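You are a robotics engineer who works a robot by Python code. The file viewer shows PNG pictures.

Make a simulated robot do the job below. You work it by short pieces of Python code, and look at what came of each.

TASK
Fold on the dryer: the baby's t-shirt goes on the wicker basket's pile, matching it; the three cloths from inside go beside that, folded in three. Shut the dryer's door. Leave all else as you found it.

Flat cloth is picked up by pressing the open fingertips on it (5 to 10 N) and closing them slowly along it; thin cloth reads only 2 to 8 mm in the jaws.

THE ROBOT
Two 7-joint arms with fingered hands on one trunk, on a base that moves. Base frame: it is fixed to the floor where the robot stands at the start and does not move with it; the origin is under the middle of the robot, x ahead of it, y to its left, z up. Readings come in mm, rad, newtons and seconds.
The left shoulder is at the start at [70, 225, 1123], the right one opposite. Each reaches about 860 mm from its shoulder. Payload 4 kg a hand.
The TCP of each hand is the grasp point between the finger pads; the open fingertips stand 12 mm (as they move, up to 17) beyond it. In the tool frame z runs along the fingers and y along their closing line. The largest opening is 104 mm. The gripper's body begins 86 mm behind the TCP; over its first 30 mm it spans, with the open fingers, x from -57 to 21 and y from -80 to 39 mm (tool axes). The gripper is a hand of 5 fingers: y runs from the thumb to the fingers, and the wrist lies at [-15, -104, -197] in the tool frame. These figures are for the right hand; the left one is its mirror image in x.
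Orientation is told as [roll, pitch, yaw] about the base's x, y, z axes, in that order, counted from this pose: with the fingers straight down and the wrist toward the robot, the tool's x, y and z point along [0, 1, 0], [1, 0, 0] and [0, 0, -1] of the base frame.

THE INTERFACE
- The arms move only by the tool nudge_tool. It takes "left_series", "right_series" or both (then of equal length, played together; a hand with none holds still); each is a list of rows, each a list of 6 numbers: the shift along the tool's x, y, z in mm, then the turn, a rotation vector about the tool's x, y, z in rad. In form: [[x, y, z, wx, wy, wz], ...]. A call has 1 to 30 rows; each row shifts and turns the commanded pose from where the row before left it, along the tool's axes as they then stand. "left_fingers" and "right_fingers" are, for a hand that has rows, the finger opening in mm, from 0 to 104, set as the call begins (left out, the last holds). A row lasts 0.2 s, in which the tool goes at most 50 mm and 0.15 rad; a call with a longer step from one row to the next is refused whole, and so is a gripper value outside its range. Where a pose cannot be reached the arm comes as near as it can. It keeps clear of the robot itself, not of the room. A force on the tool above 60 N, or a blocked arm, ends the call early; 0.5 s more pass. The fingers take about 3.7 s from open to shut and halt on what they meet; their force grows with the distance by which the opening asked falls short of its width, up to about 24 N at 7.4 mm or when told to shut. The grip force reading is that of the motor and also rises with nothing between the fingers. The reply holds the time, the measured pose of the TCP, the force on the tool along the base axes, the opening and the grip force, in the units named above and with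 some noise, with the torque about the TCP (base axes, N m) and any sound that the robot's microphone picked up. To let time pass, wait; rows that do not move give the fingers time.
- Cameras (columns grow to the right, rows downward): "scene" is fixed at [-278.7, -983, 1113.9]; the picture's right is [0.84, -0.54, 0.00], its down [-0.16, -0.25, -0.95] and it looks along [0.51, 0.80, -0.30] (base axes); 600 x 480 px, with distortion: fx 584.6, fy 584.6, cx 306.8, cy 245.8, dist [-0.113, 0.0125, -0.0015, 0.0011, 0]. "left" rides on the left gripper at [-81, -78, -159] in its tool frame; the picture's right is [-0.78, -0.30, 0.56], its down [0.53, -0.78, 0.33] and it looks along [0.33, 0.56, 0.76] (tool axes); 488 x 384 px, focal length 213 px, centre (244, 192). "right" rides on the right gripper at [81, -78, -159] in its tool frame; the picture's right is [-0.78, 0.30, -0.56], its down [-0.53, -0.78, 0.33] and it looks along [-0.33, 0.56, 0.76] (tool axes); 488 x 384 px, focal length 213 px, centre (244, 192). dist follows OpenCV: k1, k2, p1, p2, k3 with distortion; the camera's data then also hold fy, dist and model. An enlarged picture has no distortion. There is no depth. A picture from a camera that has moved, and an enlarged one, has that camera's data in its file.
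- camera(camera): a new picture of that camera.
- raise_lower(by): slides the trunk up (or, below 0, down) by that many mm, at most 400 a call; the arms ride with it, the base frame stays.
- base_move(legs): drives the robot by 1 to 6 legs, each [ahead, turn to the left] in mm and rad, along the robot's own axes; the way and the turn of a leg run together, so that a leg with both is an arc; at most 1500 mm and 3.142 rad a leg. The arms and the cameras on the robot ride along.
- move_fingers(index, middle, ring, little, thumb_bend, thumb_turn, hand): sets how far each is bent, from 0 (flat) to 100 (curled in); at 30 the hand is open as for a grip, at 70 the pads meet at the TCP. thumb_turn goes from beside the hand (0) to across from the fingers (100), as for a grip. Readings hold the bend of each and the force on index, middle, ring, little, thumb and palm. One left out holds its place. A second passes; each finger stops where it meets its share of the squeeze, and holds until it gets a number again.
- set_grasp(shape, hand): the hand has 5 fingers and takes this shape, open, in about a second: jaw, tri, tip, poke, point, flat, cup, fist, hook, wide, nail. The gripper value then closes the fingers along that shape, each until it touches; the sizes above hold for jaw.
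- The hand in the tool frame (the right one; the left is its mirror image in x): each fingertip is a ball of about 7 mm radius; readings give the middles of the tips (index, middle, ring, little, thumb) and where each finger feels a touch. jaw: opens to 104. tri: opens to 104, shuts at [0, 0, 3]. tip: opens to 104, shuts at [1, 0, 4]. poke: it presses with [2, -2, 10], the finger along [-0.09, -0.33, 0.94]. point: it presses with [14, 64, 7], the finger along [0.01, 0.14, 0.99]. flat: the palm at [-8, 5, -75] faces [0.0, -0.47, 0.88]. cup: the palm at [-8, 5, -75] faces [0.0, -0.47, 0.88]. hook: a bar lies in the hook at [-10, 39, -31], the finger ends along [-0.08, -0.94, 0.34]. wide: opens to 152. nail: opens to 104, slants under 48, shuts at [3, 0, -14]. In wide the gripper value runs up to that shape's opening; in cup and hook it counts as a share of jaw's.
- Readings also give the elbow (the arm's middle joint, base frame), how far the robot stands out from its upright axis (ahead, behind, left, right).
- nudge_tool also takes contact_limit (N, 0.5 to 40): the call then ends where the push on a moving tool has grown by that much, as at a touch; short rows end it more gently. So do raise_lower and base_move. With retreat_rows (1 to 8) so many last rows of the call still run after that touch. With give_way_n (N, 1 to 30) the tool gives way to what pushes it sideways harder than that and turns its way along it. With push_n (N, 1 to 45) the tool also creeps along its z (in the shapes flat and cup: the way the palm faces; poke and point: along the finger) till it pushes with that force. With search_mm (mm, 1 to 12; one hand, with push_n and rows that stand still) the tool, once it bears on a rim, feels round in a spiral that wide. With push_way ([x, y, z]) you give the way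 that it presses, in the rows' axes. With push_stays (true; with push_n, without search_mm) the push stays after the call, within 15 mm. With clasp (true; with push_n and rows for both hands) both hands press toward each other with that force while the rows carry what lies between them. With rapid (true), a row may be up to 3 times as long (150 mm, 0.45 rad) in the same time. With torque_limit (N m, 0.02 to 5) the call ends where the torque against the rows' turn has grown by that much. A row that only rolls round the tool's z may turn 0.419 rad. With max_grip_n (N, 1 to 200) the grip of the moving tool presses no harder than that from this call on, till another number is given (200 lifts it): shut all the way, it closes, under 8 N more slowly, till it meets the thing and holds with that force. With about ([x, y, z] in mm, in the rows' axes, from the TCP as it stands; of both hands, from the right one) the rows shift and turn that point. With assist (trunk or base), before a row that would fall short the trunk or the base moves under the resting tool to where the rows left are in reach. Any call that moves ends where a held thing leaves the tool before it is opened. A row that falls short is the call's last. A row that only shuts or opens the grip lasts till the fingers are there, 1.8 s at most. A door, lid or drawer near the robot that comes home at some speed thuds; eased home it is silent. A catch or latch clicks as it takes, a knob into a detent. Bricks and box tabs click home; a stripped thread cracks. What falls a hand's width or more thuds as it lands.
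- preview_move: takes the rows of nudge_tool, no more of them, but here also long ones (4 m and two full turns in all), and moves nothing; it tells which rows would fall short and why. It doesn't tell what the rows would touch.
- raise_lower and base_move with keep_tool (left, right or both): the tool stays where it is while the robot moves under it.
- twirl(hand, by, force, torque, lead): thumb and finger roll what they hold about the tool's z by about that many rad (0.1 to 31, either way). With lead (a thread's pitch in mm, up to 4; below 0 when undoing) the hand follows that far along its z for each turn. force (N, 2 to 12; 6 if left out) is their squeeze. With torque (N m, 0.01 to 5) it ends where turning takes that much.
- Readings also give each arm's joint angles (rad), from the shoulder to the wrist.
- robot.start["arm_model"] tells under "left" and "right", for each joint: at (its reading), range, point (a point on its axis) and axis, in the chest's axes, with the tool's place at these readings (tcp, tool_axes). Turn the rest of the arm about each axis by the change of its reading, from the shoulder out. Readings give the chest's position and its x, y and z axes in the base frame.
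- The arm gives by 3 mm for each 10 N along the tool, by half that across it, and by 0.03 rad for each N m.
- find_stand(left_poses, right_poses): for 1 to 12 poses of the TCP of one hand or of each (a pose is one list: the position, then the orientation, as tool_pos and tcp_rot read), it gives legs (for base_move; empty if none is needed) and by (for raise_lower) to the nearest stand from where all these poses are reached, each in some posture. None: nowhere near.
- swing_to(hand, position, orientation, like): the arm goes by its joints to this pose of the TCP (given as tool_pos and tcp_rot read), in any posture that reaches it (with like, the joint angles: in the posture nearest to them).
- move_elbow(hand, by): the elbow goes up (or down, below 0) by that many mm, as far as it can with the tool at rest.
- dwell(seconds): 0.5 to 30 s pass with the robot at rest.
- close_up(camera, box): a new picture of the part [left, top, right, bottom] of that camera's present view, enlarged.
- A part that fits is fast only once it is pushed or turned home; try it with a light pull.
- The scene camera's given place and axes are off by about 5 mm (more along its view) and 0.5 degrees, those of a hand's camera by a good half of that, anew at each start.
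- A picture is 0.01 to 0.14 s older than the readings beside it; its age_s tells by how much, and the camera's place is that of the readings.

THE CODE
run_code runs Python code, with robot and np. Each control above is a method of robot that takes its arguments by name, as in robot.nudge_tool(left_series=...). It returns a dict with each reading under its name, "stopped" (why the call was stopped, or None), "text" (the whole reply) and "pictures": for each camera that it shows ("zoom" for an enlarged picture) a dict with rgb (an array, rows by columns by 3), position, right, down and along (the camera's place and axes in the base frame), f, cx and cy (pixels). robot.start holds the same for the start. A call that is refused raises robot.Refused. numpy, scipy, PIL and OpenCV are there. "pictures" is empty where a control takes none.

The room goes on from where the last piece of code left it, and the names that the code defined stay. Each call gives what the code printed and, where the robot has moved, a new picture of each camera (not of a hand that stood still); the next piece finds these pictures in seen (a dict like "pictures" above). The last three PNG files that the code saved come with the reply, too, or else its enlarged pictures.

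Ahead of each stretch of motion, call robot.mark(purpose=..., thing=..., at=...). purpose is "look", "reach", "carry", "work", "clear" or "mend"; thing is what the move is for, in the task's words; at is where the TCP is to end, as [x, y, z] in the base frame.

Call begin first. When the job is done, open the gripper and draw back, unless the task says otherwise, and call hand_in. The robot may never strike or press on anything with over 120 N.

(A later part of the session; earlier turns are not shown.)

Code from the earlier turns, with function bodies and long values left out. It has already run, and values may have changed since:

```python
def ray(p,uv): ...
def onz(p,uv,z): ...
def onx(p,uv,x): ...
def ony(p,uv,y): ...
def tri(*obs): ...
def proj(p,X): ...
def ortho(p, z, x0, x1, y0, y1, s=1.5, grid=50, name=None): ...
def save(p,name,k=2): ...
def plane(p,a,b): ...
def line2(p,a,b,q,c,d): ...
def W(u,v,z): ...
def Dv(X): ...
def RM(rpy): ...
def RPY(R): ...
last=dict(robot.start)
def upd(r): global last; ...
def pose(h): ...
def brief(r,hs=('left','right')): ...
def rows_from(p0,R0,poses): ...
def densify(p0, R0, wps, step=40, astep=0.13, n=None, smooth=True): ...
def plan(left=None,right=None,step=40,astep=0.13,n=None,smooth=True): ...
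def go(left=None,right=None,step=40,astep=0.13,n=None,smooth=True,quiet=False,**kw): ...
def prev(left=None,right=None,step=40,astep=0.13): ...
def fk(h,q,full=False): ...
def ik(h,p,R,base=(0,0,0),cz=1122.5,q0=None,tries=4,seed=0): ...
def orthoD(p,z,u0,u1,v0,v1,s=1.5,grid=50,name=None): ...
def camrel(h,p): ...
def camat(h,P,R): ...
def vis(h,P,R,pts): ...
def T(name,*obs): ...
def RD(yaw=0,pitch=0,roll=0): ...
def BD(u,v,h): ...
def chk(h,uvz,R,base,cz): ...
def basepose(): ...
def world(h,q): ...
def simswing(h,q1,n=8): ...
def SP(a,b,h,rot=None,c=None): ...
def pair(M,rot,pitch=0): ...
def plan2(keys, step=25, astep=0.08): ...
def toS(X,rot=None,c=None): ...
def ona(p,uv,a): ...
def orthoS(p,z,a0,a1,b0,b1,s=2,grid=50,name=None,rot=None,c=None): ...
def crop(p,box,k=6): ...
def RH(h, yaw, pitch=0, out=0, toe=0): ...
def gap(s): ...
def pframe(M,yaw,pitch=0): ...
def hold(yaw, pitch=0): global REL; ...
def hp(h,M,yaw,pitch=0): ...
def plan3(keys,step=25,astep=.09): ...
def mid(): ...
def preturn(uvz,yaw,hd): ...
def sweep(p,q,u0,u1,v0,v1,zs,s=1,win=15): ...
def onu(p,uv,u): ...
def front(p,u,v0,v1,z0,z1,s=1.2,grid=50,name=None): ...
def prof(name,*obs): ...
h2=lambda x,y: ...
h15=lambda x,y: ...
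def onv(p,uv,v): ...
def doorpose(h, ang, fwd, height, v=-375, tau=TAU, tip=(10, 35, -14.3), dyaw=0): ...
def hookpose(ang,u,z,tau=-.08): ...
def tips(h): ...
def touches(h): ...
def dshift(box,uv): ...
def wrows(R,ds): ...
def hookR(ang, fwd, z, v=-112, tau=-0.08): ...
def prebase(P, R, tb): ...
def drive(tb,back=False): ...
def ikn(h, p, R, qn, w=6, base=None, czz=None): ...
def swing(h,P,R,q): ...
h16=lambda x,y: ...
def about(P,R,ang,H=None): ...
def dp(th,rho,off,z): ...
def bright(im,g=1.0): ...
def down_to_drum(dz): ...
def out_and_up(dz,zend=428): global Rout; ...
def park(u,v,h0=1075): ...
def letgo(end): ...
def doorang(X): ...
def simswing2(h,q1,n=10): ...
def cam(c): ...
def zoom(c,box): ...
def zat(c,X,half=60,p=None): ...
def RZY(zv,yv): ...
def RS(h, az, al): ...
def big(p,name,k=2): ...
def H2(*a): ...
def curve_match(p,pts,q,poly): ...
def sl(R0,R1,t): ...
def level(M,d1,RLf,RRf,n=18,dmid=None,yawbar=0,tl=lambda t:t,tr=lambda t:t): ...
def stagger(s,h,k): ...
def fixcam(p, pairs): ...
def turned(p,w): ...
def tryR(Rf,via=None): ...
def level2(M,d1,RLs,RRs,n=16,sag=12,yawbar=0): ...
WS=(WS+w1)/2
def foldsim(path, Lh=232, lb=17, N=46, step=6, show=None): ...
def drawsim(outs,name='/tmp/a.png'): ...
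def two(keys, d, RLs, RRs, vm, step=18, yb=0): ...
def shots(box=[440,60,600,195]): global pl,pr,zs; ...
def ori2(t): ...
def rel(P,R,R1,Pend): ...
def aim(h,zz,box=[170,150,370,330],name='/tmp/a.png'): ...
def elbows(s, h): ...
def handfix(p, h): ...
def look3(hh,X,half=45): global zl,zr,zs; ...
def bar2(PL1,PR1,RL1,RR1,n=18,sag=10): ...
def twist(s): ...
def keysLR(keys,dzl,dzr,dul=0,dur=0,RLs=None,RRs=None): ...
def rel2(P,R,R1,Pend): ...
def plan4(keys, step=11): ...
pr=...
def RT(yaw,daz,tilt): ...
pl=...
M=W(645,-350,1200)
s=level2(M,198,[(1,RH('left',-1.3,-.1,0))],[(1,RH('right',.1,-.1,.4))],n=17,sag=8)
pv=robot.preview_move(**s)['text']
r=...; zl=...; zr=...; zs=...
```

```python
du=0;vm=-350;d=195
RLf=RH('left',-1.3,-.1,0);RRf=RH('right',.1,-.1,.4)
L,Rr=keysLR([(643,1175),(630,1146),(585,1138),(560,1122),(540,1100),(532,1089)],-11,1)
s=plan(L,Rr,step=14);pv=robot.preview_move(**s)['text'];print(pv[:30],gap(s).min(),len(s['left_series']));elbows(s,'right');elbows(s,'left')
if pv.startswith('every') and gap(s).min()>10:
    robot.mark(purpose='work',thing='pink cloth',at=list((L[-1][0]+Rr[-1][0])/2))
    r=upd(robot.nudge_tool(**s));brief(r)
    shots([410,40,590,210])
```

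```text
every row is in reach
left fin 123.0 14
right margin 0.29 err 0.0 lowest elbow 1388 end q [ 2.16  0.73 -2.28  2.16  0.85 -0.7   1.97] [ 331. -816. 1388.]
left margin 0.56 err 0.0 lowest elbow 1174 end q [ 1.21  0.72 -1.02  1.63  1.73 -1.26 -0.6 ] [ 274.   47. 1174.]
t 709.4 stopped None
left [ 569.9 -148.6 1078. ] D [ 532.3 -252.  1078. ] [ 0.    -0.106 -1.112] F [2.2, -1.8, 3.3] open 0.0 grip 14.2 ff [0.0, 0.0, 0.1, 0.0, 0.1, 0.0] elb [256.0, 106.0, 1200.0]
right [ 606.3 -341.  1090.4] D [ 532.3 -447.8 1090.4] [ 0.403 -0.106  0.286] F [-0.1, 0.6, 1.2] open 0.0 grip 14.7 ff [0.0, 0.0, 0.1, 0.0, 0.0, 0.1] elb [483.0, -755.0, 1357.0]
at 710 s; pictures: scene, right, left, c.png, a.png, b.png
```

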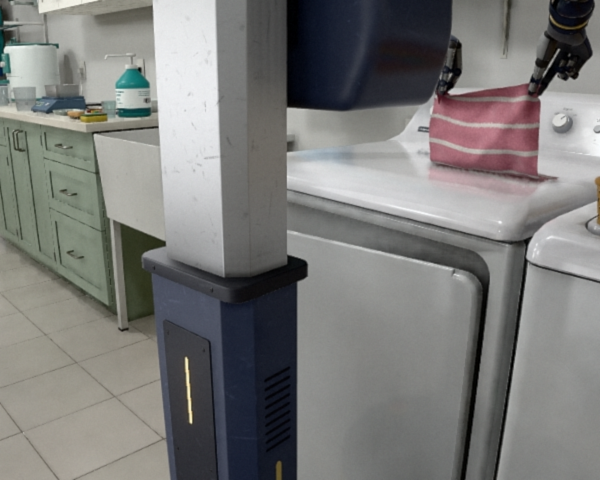

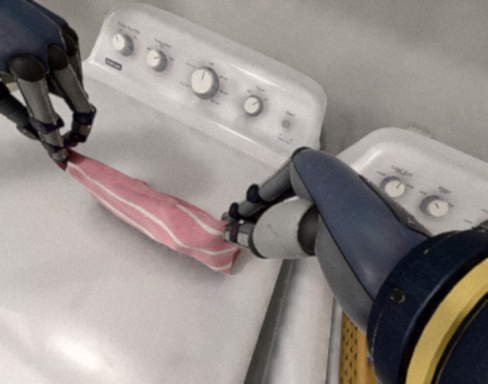

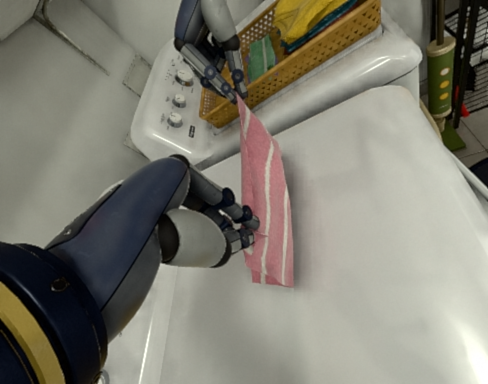

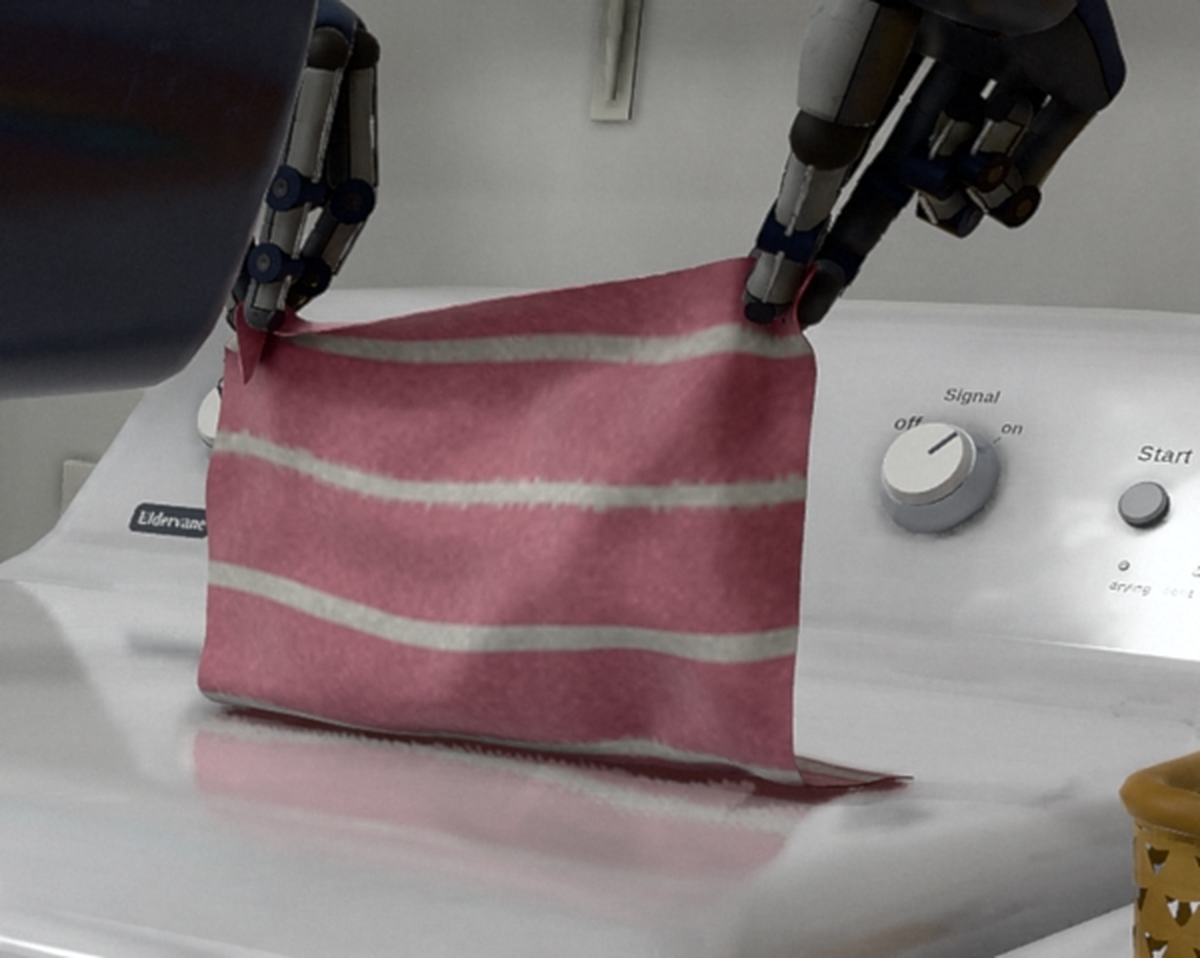

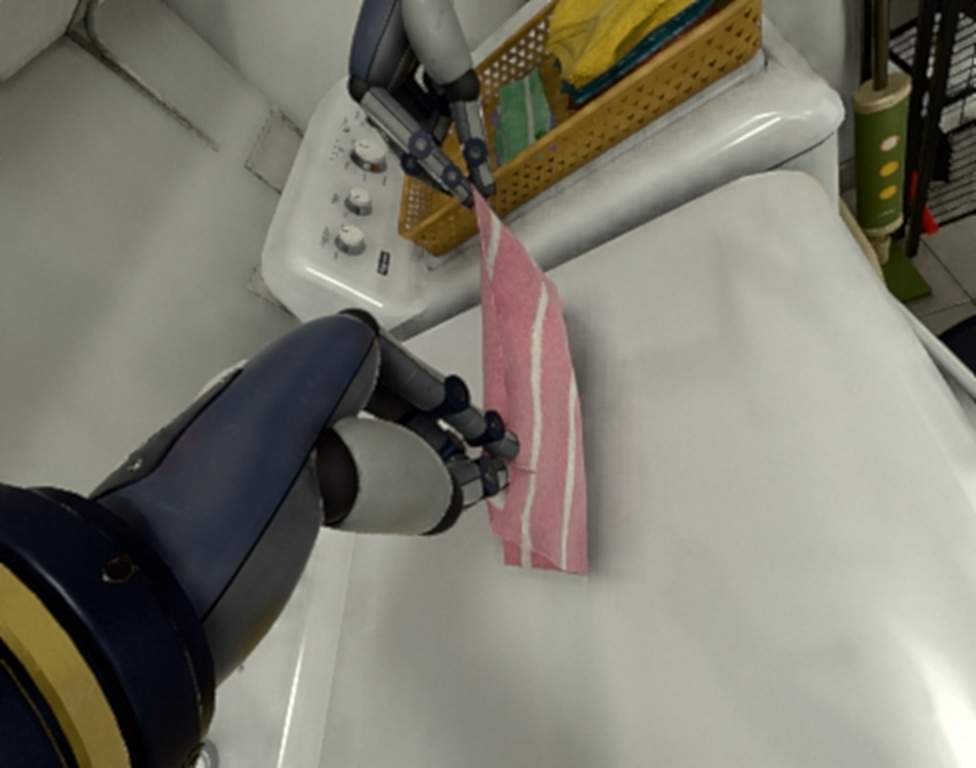

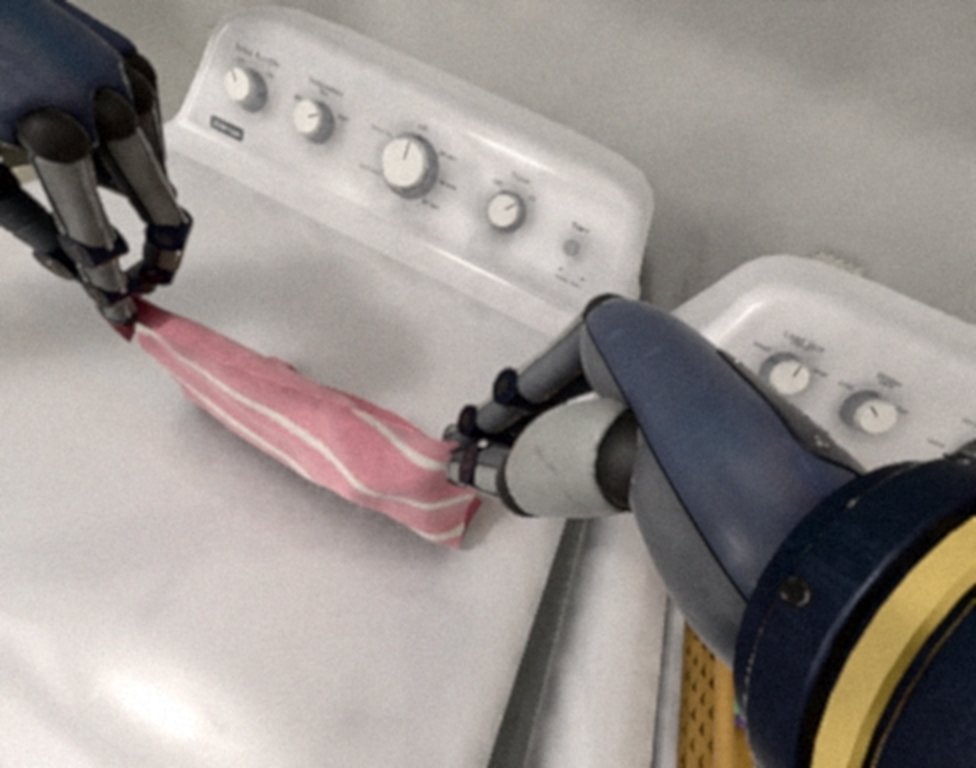

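```python
prf=handfix(pr,'right');plf=handfix(pl,'left')
T('free L',(plf,H2(504,565)),(prf,H2(268,357)))
print([Dv(onz(prf,H2(*p),927)).round() for p in [(268,357),(293,368),(330,390)]],Dv(onz(plf,H2(504,565),927)).round())
print('free R',[Dv(onz(zs,H2(913,777),z)).round() for z in (928,930,932)])
T('L s4',(zs,H2(203,693)),(plf,H2(587,574)))
T('L s3',(zs,H2(210,572)),(plf,H2(564,570)))
T('R s3',(zs,H2(797,641)),(prf,H2(460,544)))
T('R s2',(zs,H2(805,487)),(prf,H2(465,529)))
print('R s4',[Dv(onz(zs,H2(797,780),z)).round() for z in (929,932)])
```

```text
free L D [ 626.1 -235.5  925.6] [1.1, 1.1]
[array([ 624., -237.,  927.]), array([ 625., -262.,  927.]), array([ 622., -303.,  927.])] [ 626. -235.  927.]
free R [array([ 615., -472.,  928.]), array([ 604., -477.,  930.]), array([ 592., -482.,  932.])]
L s4 D [ 556.  -222.9  934.4] [1.7, 1.7]
L s3 D [ 552.3 -222.3  979.3] [4.1, 4.1]
R s3 D [ 532.3 -463.1  980.4] [0.9, 0.9]
R s2 D [ 524.4 -461.4 1028.8] [2.6, 2.6]
R s4 [array([ 575., -450.,  929.]), array([ 558., -458.,  932.])]
at 710 s; pictures: none, as the robot has not moved
```

```python
keys=[(557,1069),(591,1041),(627,1011),(631,1002)]
L,Rr=keysLR(keys,[-11,-11,-11,-11],[1,0,-1,-1],dul=0,dur=-1)
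s=plan(L,Rr,step=12);pv=robot.preview_move(**s)['text'];print(pv[:30],gap(s).min(),len(s['left_series']));elbows(s,'right');elbows(s,'left')
if pv.startswith('every') and gap(s).min()>10:
    r=upd(robot.nudge_tool(**s));brief(r)
    shots([420,90,580,210])
```

```text
every row is in reach
left fin 125.0 12
right margin 0.38 err 0.0 lowest elbow 1300 end q [ 1.77  0.66 -2.13  1.75  0.78 -0.55  1.77] [ 377. -792. 1300.]
left margin 0.85 err 0.0 lowest elbow 1184 end q [ 1.31  0.5  -1.33  1.07  1.93 -1.1  -1.01] [ 324.  -13. 1184.]
t 713.3 stopped None
left [ 666.7 -131.3  990.2] D [ 630.7 -253.   990.2] [-0.002 -0.099 -1.117] F [0.6, -0.5, 1.2] open 0.0 grip 14.1 ff [0.0, 0.0, 0.0, 0.1, 0.0, 0.1] elb [320.0, 43.0, 1170.0]
right [ 701.3 -323.4  999.8] D [ 628.9 -448.1  999.8] [ 0.398 -0.093  0.288] F [0.1, 0.6, 2.2] open 0.0 grip 13.8 ff [0.1, 0.1, 0.0, 0.1, 0.0, 0.0] elb [518.0, -705.0, 1307.0]
at 713 s; pictures: scene, right, left, c.png, a.png, b.png
```

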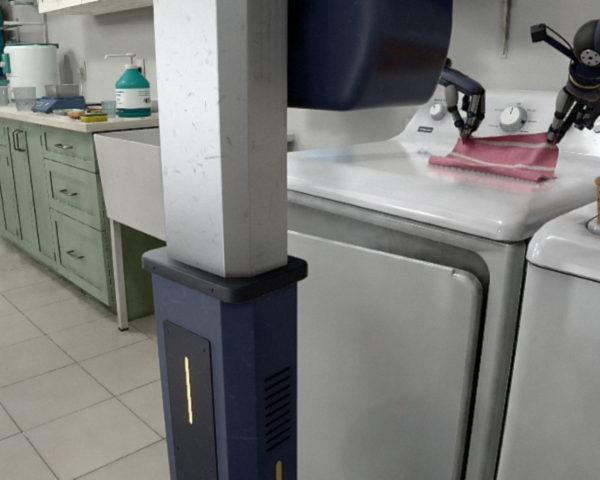

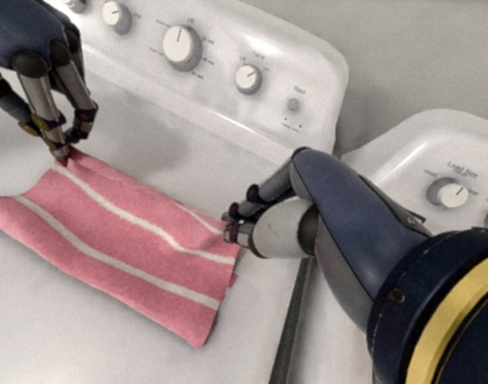

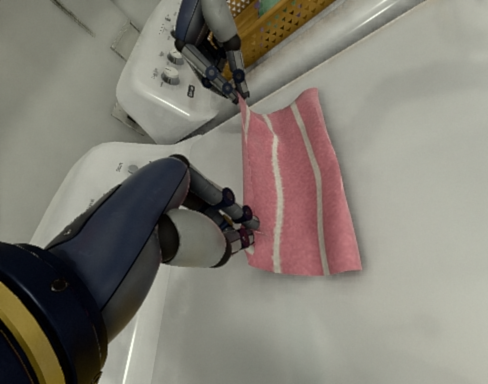

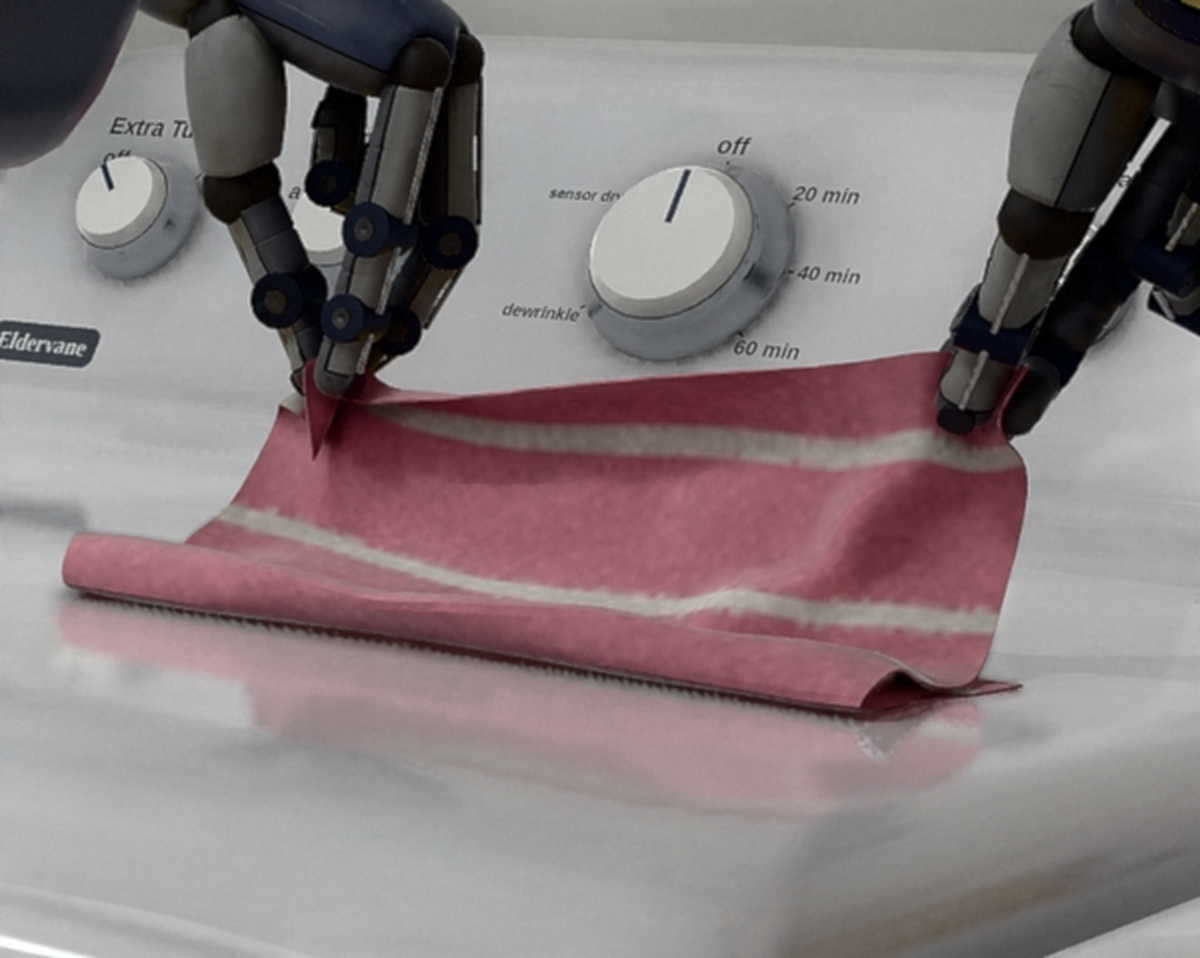

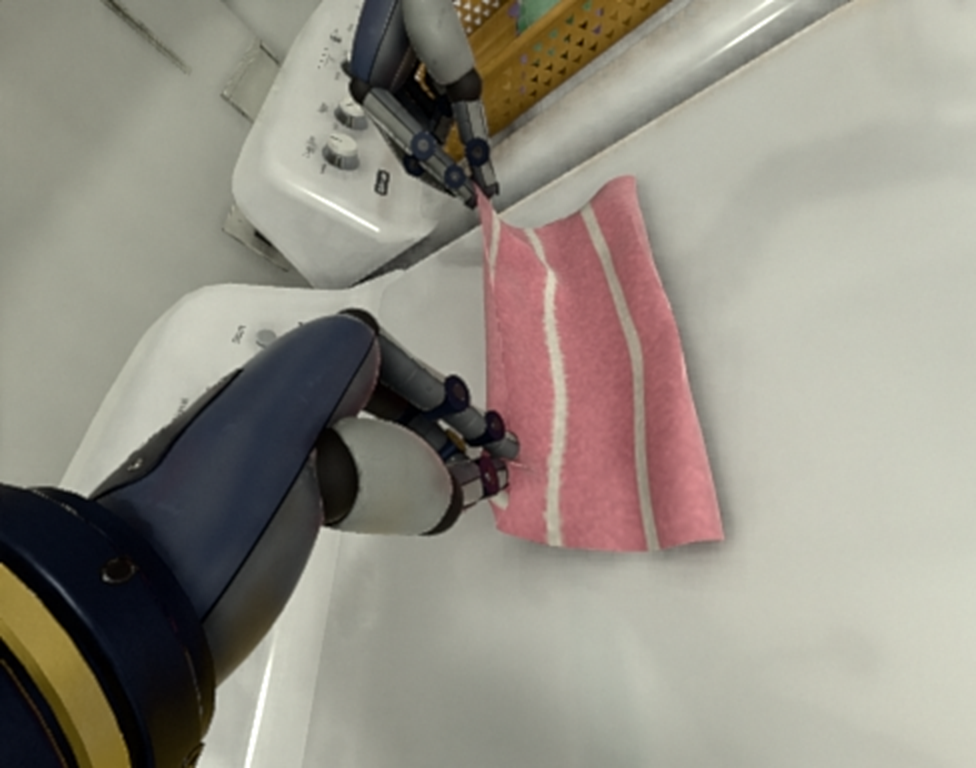

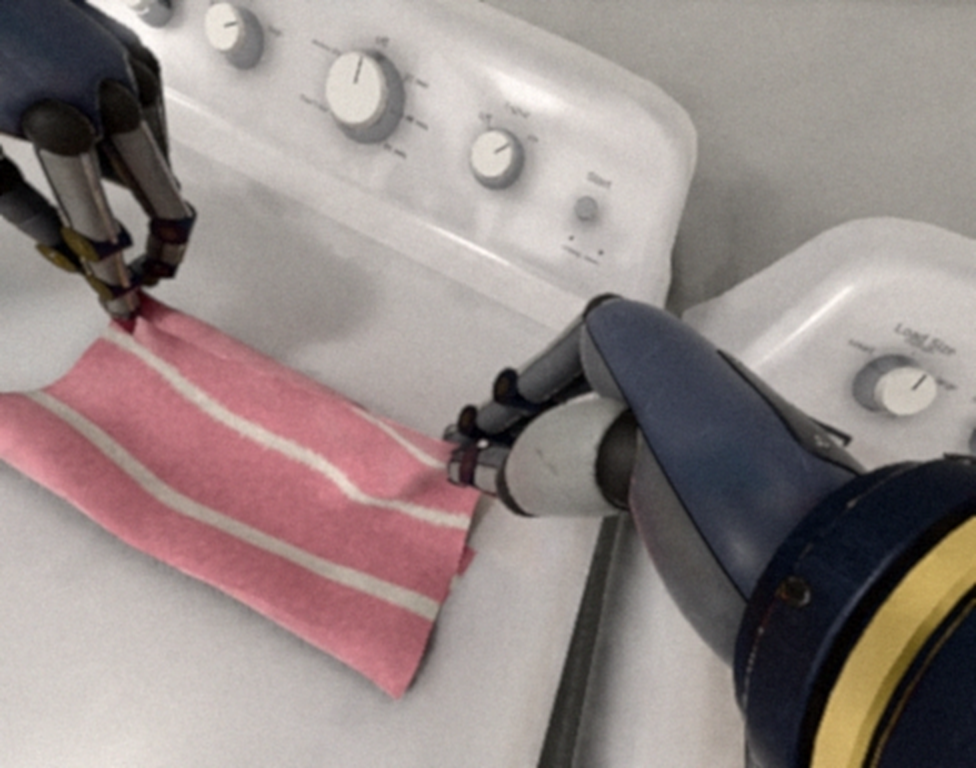

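```python
prf=handfix(pr,'right');plf=handfix(pl,'left')
T('fold1 R',(zs,H2(862,707)),(plf,H2(634,177)),(prf,H2(400,697)))
T('fold1 L',(zs,H2(64,575)),(plf,H2(724,540)))
T('s3 R',(plf,H2(586,208)),(prf,H2(436,612)))
T('s3 L',(plf,H2(653,550)),(prf,H2(35,393)))
T('s2 R',(zs,H2(997,622)),(plf,H2(530,230)),(prf,H2(470,522)))
T('s2 L',(zs,H2(225,511)),(plf,H2(554,546)),(prf,H2(107,333)))
T('free R',(zs,H2(1022,685)),(prf,H2(476,551)))
print([Dv(onz(prf,H2(*p),928)).round() for p in [(300,640),(200,578),(100,522),(0,458)]])
```

```text
fold1 R D [ 541.6 -463.4  928.8] [1.2, 1.6, 1.1]
fold1 L D [ 553.9 -218.4  933.7] [1.2, 1.2]
s3 R D [ 579.8 -464.   923.4] [0.7, 0.7]
s3 L D [ 583.3 -218.   928.4] [0.4, 0.4]
s2 R D [ 623.4 -459.1  939. ] [2.5, 3.1, 1.3]
s2 L D [ 625.7 -224.7  944.6] [2.0, 1.9, 1.8]
free R D [ 615.1 -471.1  927.5] [0.5, 0.5]
[array([ 542., -412.,  928.]), array([ 545., -356.,  928.]), array([ 546., -300.,  928.]), array([ 550., -238.,  928.])]
at 713 s; pictures: none, as the robot has not moved
```

```python
keys=[(631,994),(620,982),(596,967),(574,958),(562,956)]
RRs=[RRf,RH('right',.1,-.25,.4),RH('right',.1,-.42,.35),RH('right',.1,-.55,.3),RH('right',.1,-.55,.3)]
L,Rr=keysLR(keys,[-11,-10,-7,-4,-3],[-2,-1,0,0,0],dul=[2,4,6,8,9],dur=[-1,-2,-3,-4,-4],RRs=RRs)
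s=plan(L,Rr,step=10);pv=robot.preview_move(**s)['text'];print(pv[:30],gap(s).min(),len(s['left_series']));elbows(s,'right');elbows(s,'left')
if pv.startswith('every'):
    r=upd(robot.nudge_tool(**s));brief(r)
    shots([420,100,580,210])
```

```text
every row is in reach
left fin 122.0 9
right margin 0.30 err 0.0 lowest elbow 1239 end q [ 1.56  0.65 -2.27  2.07 -0.25 -1.15  2.36] [ 381. -791. 1239.]
left margin 0.87 err 0.0 lowest elbow 1140 end q [ 1.11  0.64 -1.19  1.38  1.74 -1.06 -0.87] [ 282.   23. 1140.]
t 715.6 stopped None
left [ 606.9 -141.6  953. ] D [ 570. -252.  953.] [-0.002 -0.099 -1.117] F [1.3, -1.6, 0.7] open 0.0 grip 13.5 ff [0.0, 0.0, 0.1, 0.0, 0.0, 0.0] elb [273.0, 77.0, 1145.0]
right [ 630.9 -336.1  956.2] D [ 557.4 -447.5  956.2] [ 0.302 -0.548  0.285] F [3.2, -0.1, 1.4] open 0.0 grip 13.5 ff [0.1, 0.1, 0.0, 0.0, 0.1, 0.1] elb [502.0, -738.0, 1191.0]
at 716 s; pictures: scene, right, left, c.png, a.png, b.png
```

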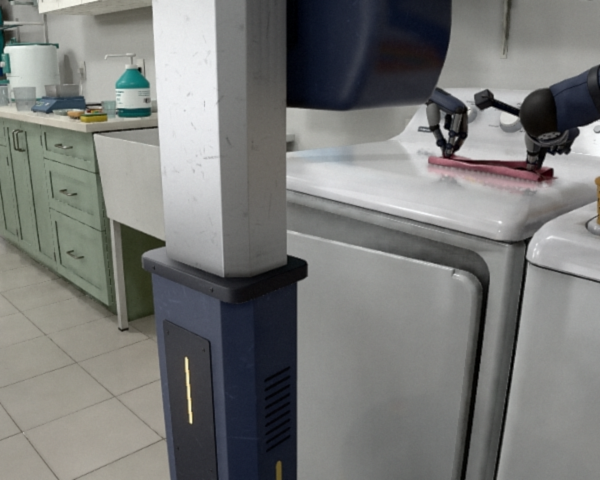

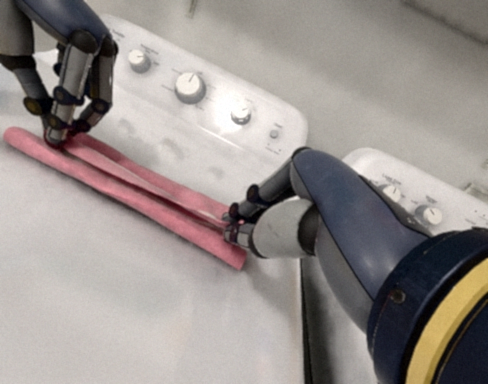

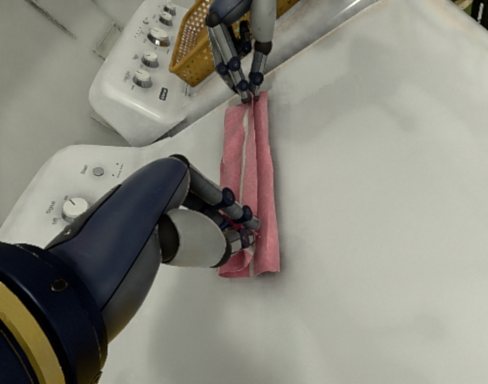

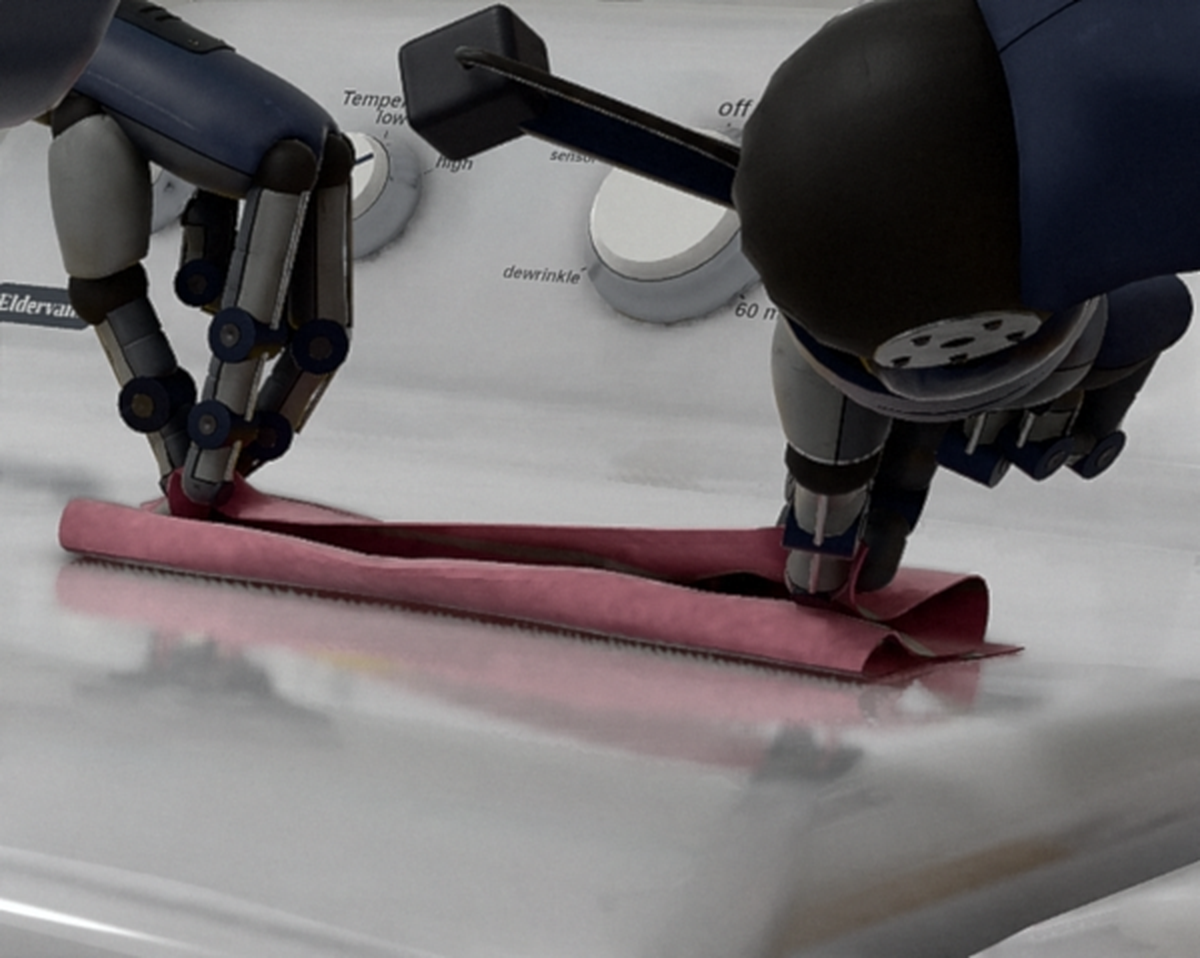

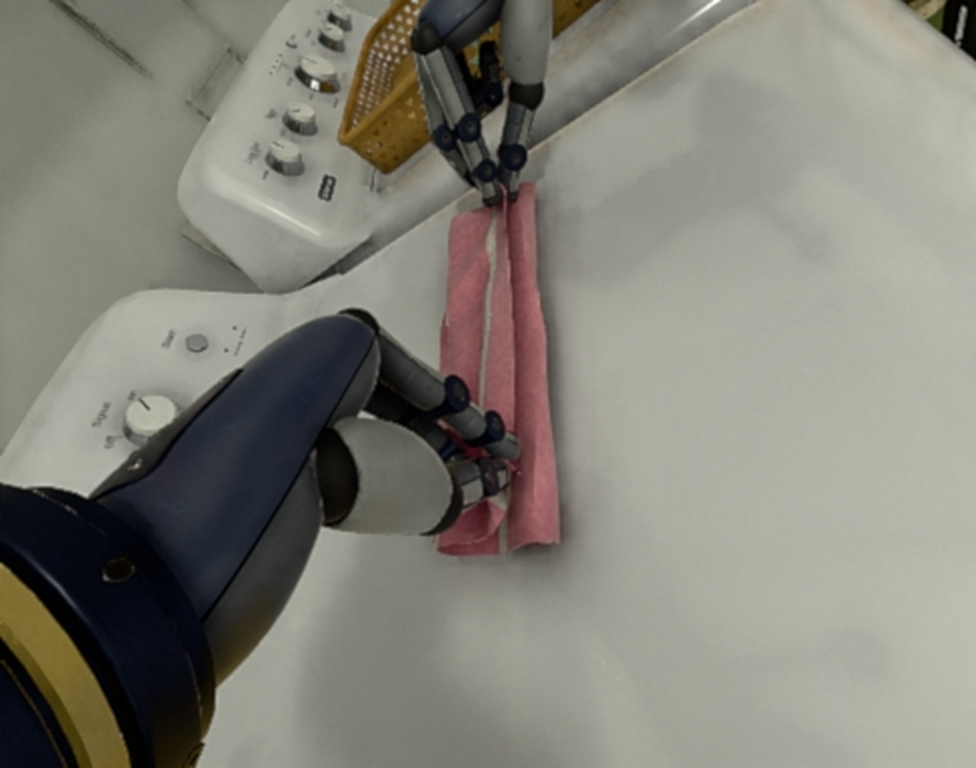

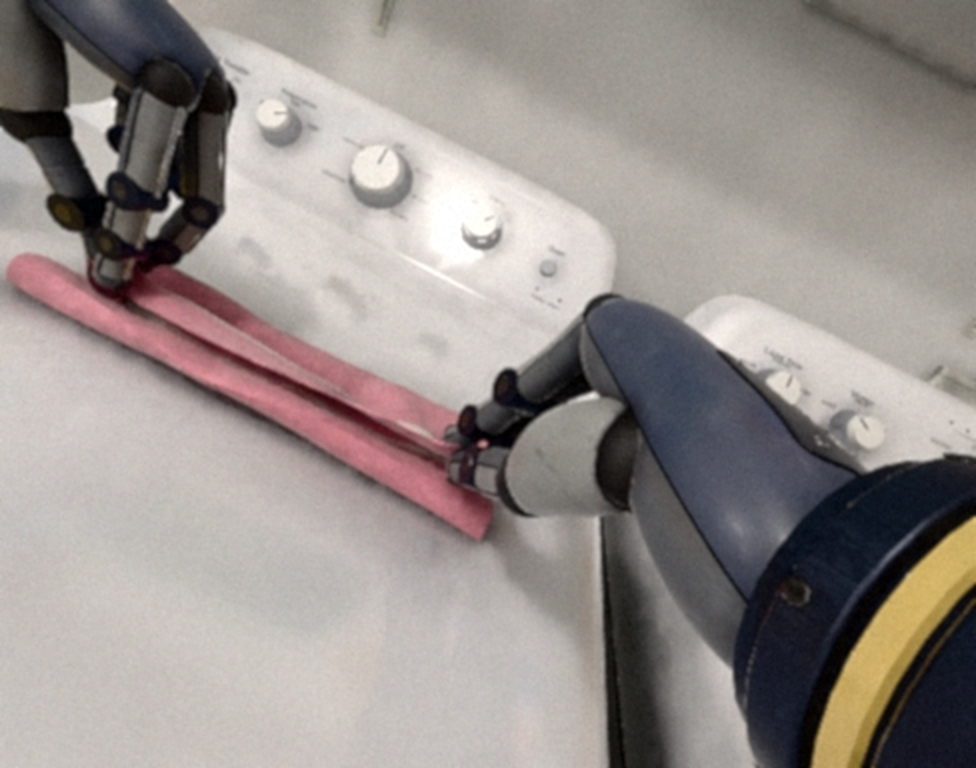

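```python
zl=handfix(zoom('left',[200,200,300,290]),'left');big(zl,'/tmp/a.png')
zs=turned(zoom('scene',[425,140,475,180]),WS);big(zs,'/tmp/c.png')
zl2=handfix(zoom('left',[180,80,330,300]),'left');orthoD(zl2,938,510,660,-490,-190,3,25,'/tmp/b.png')
```

```text
at 716 s; pictures: a.png, c.png, b.png
```

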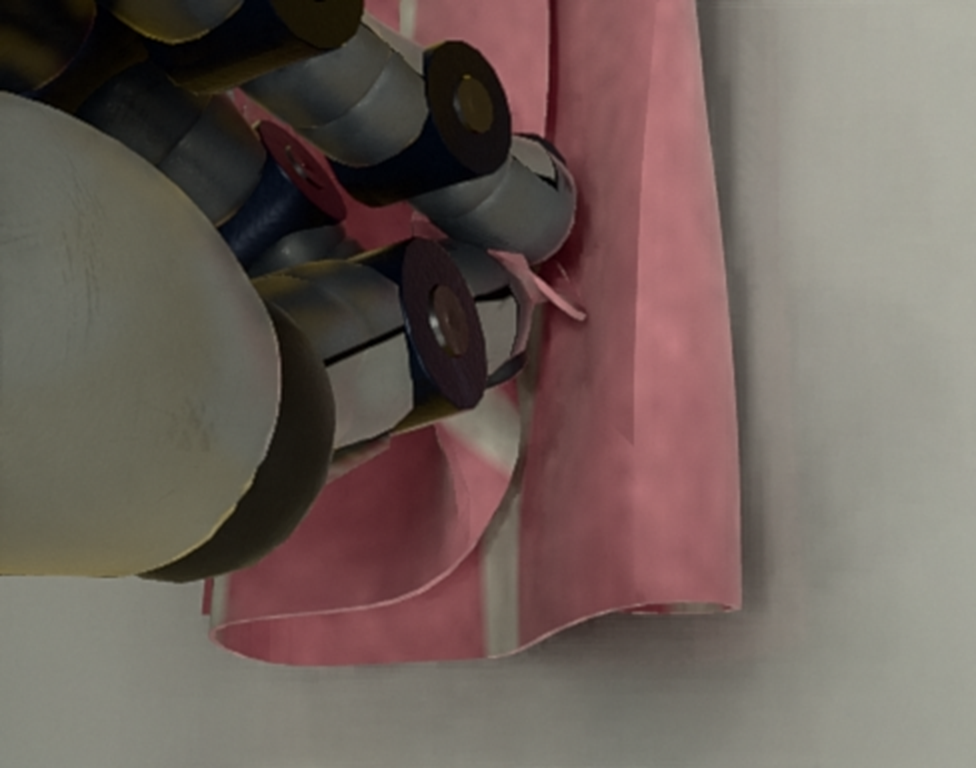

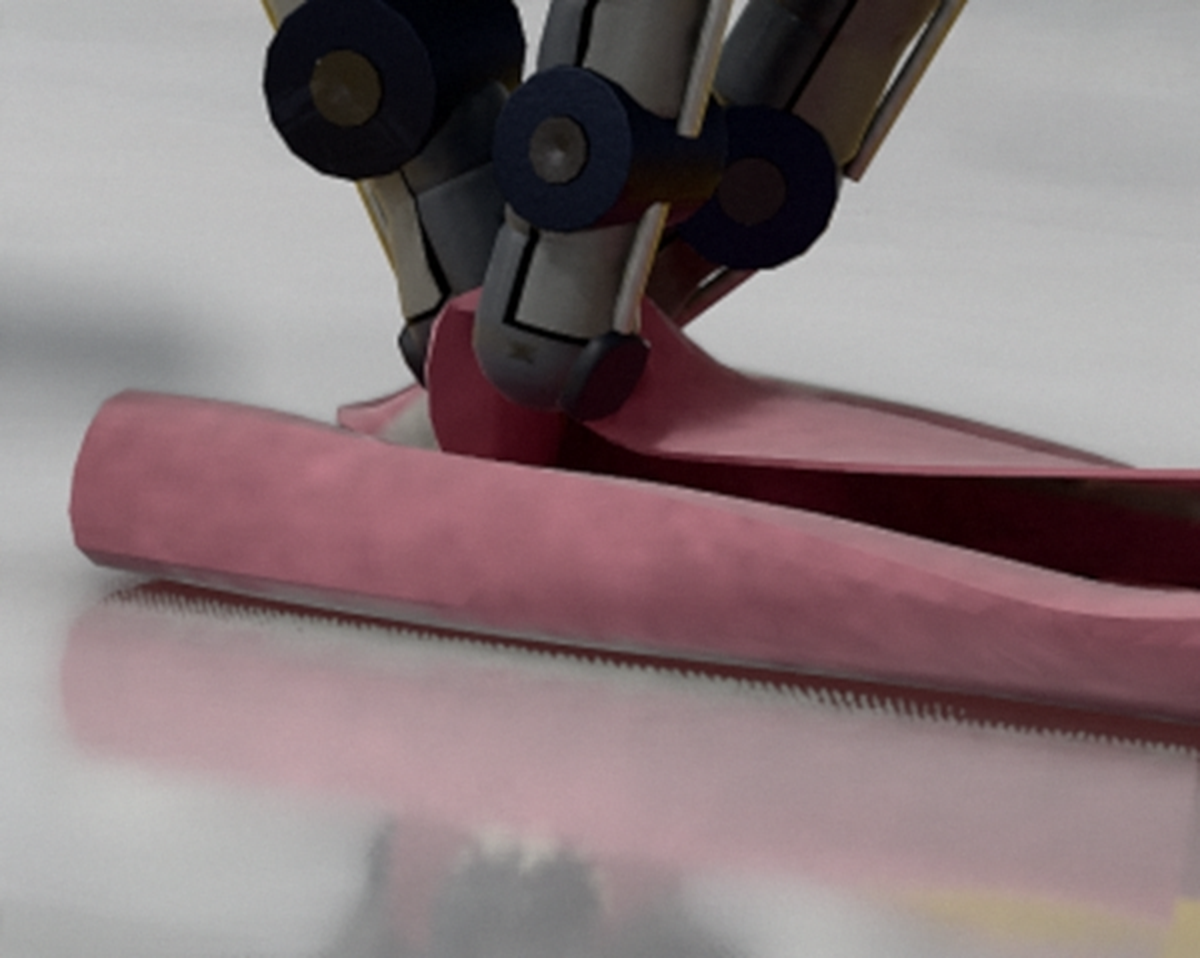

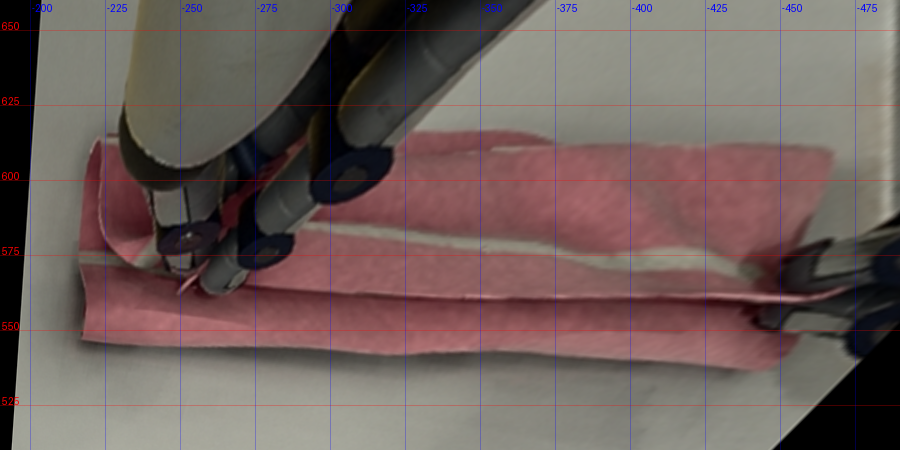

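```python
import inspect
print(pose('left'),pose('right'))
sc=robot.camera(camera='scene')
```

```text
(array([ 606.9, -141.6,  953. ]), array([[ 0.899,  0.436,  0.042],
       [ 0.438, -0.894, -0.09 ],
       [-0.002,  0.099, -0.995]])) (array([ 630.9, -336.1,  956.2]), array([[-0.417,  0.819,  0.394],
       [ 0.873,  0.24 ,  0.425],
       [ 0.254,  0.521, -0.815]]))
at 716 s; pictures: none, as the robot has not moved
```

```python
shots()
print(Dv(pose('left')[0]),Dv(pose('right')[0]),basepose())
```

```text
[ 569.994 -251.961  953.   ] [ 557.416 -447.532  956.2  ] [   1.327 -412.539    0.097]
at 716 s; pictures: c.png, a.png, b.png
```

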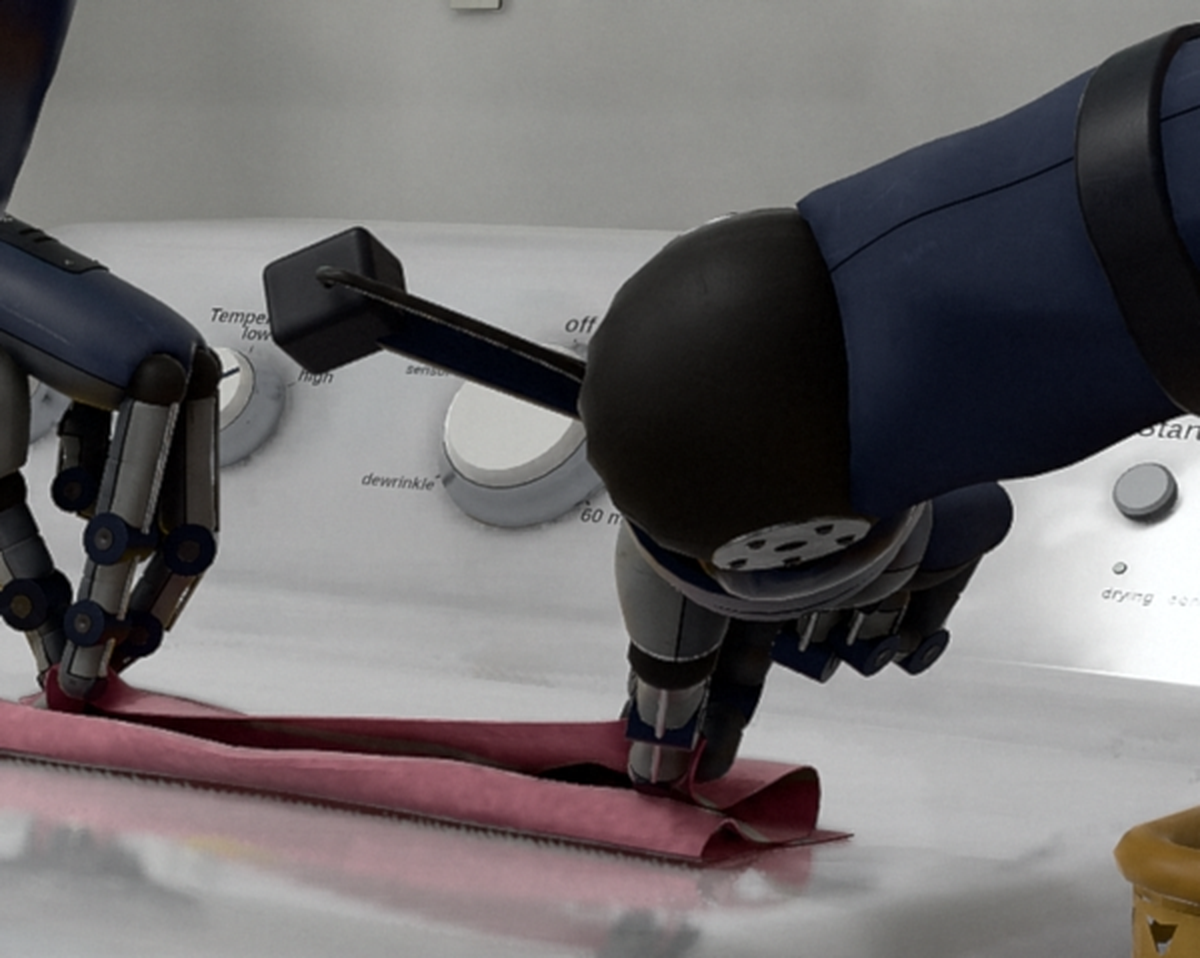

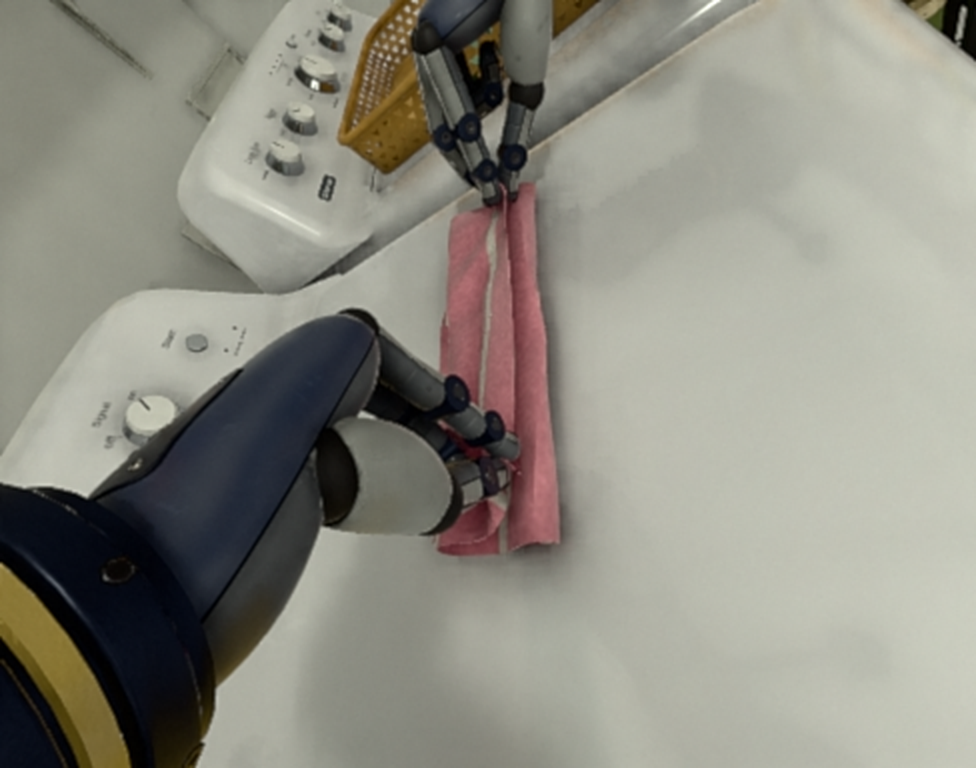

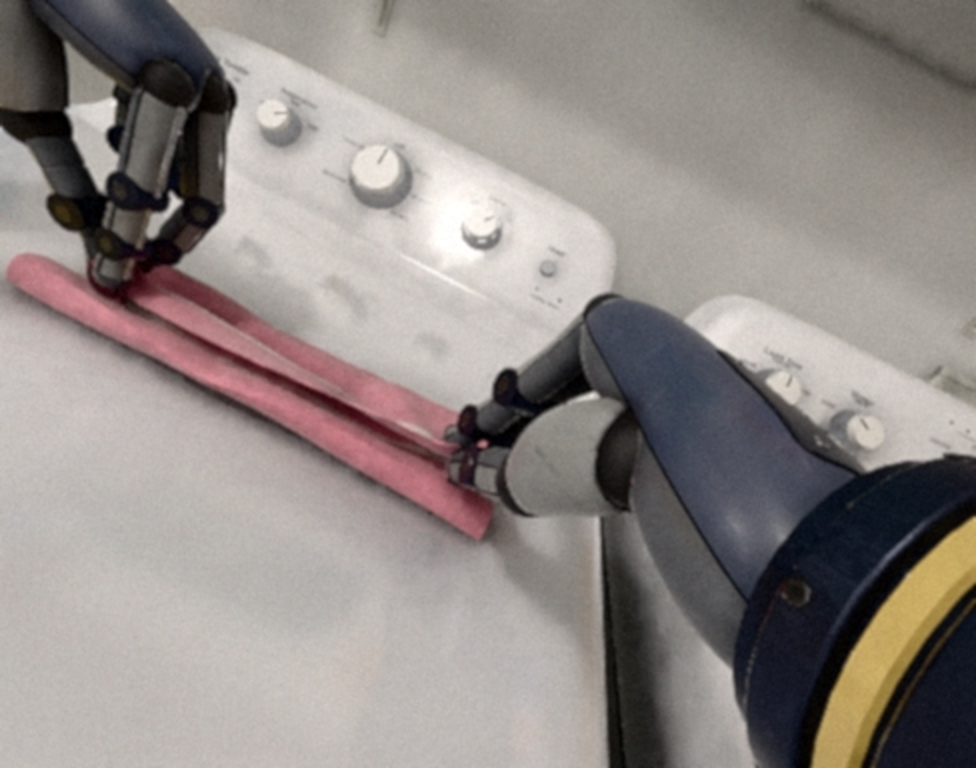

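```python
PL=pose('left')[0]
z1=zat('left',PL,45,pl); big(z1,'/tmp/a.png',2)
z2=zat('right',PL,35,pr); big(z2,'/tmp/b.png',2)
z3=zoom('scene',[410,120,490,184]); big(z3,'/tmp/c.png',2)
print(tips('left') if callable(tips) else tips)
```

```text
[[ 561.2 -259.4  948.8]
 [ 582.6 -249.2  949.3]
 [ 591.1 -234.6 1018.2]
 [ 601.8 -229.1 1022.2]
 [ 569.5 -248.2  949.4]]
at 716 s; pictures: a.png, b.png, c.png
```

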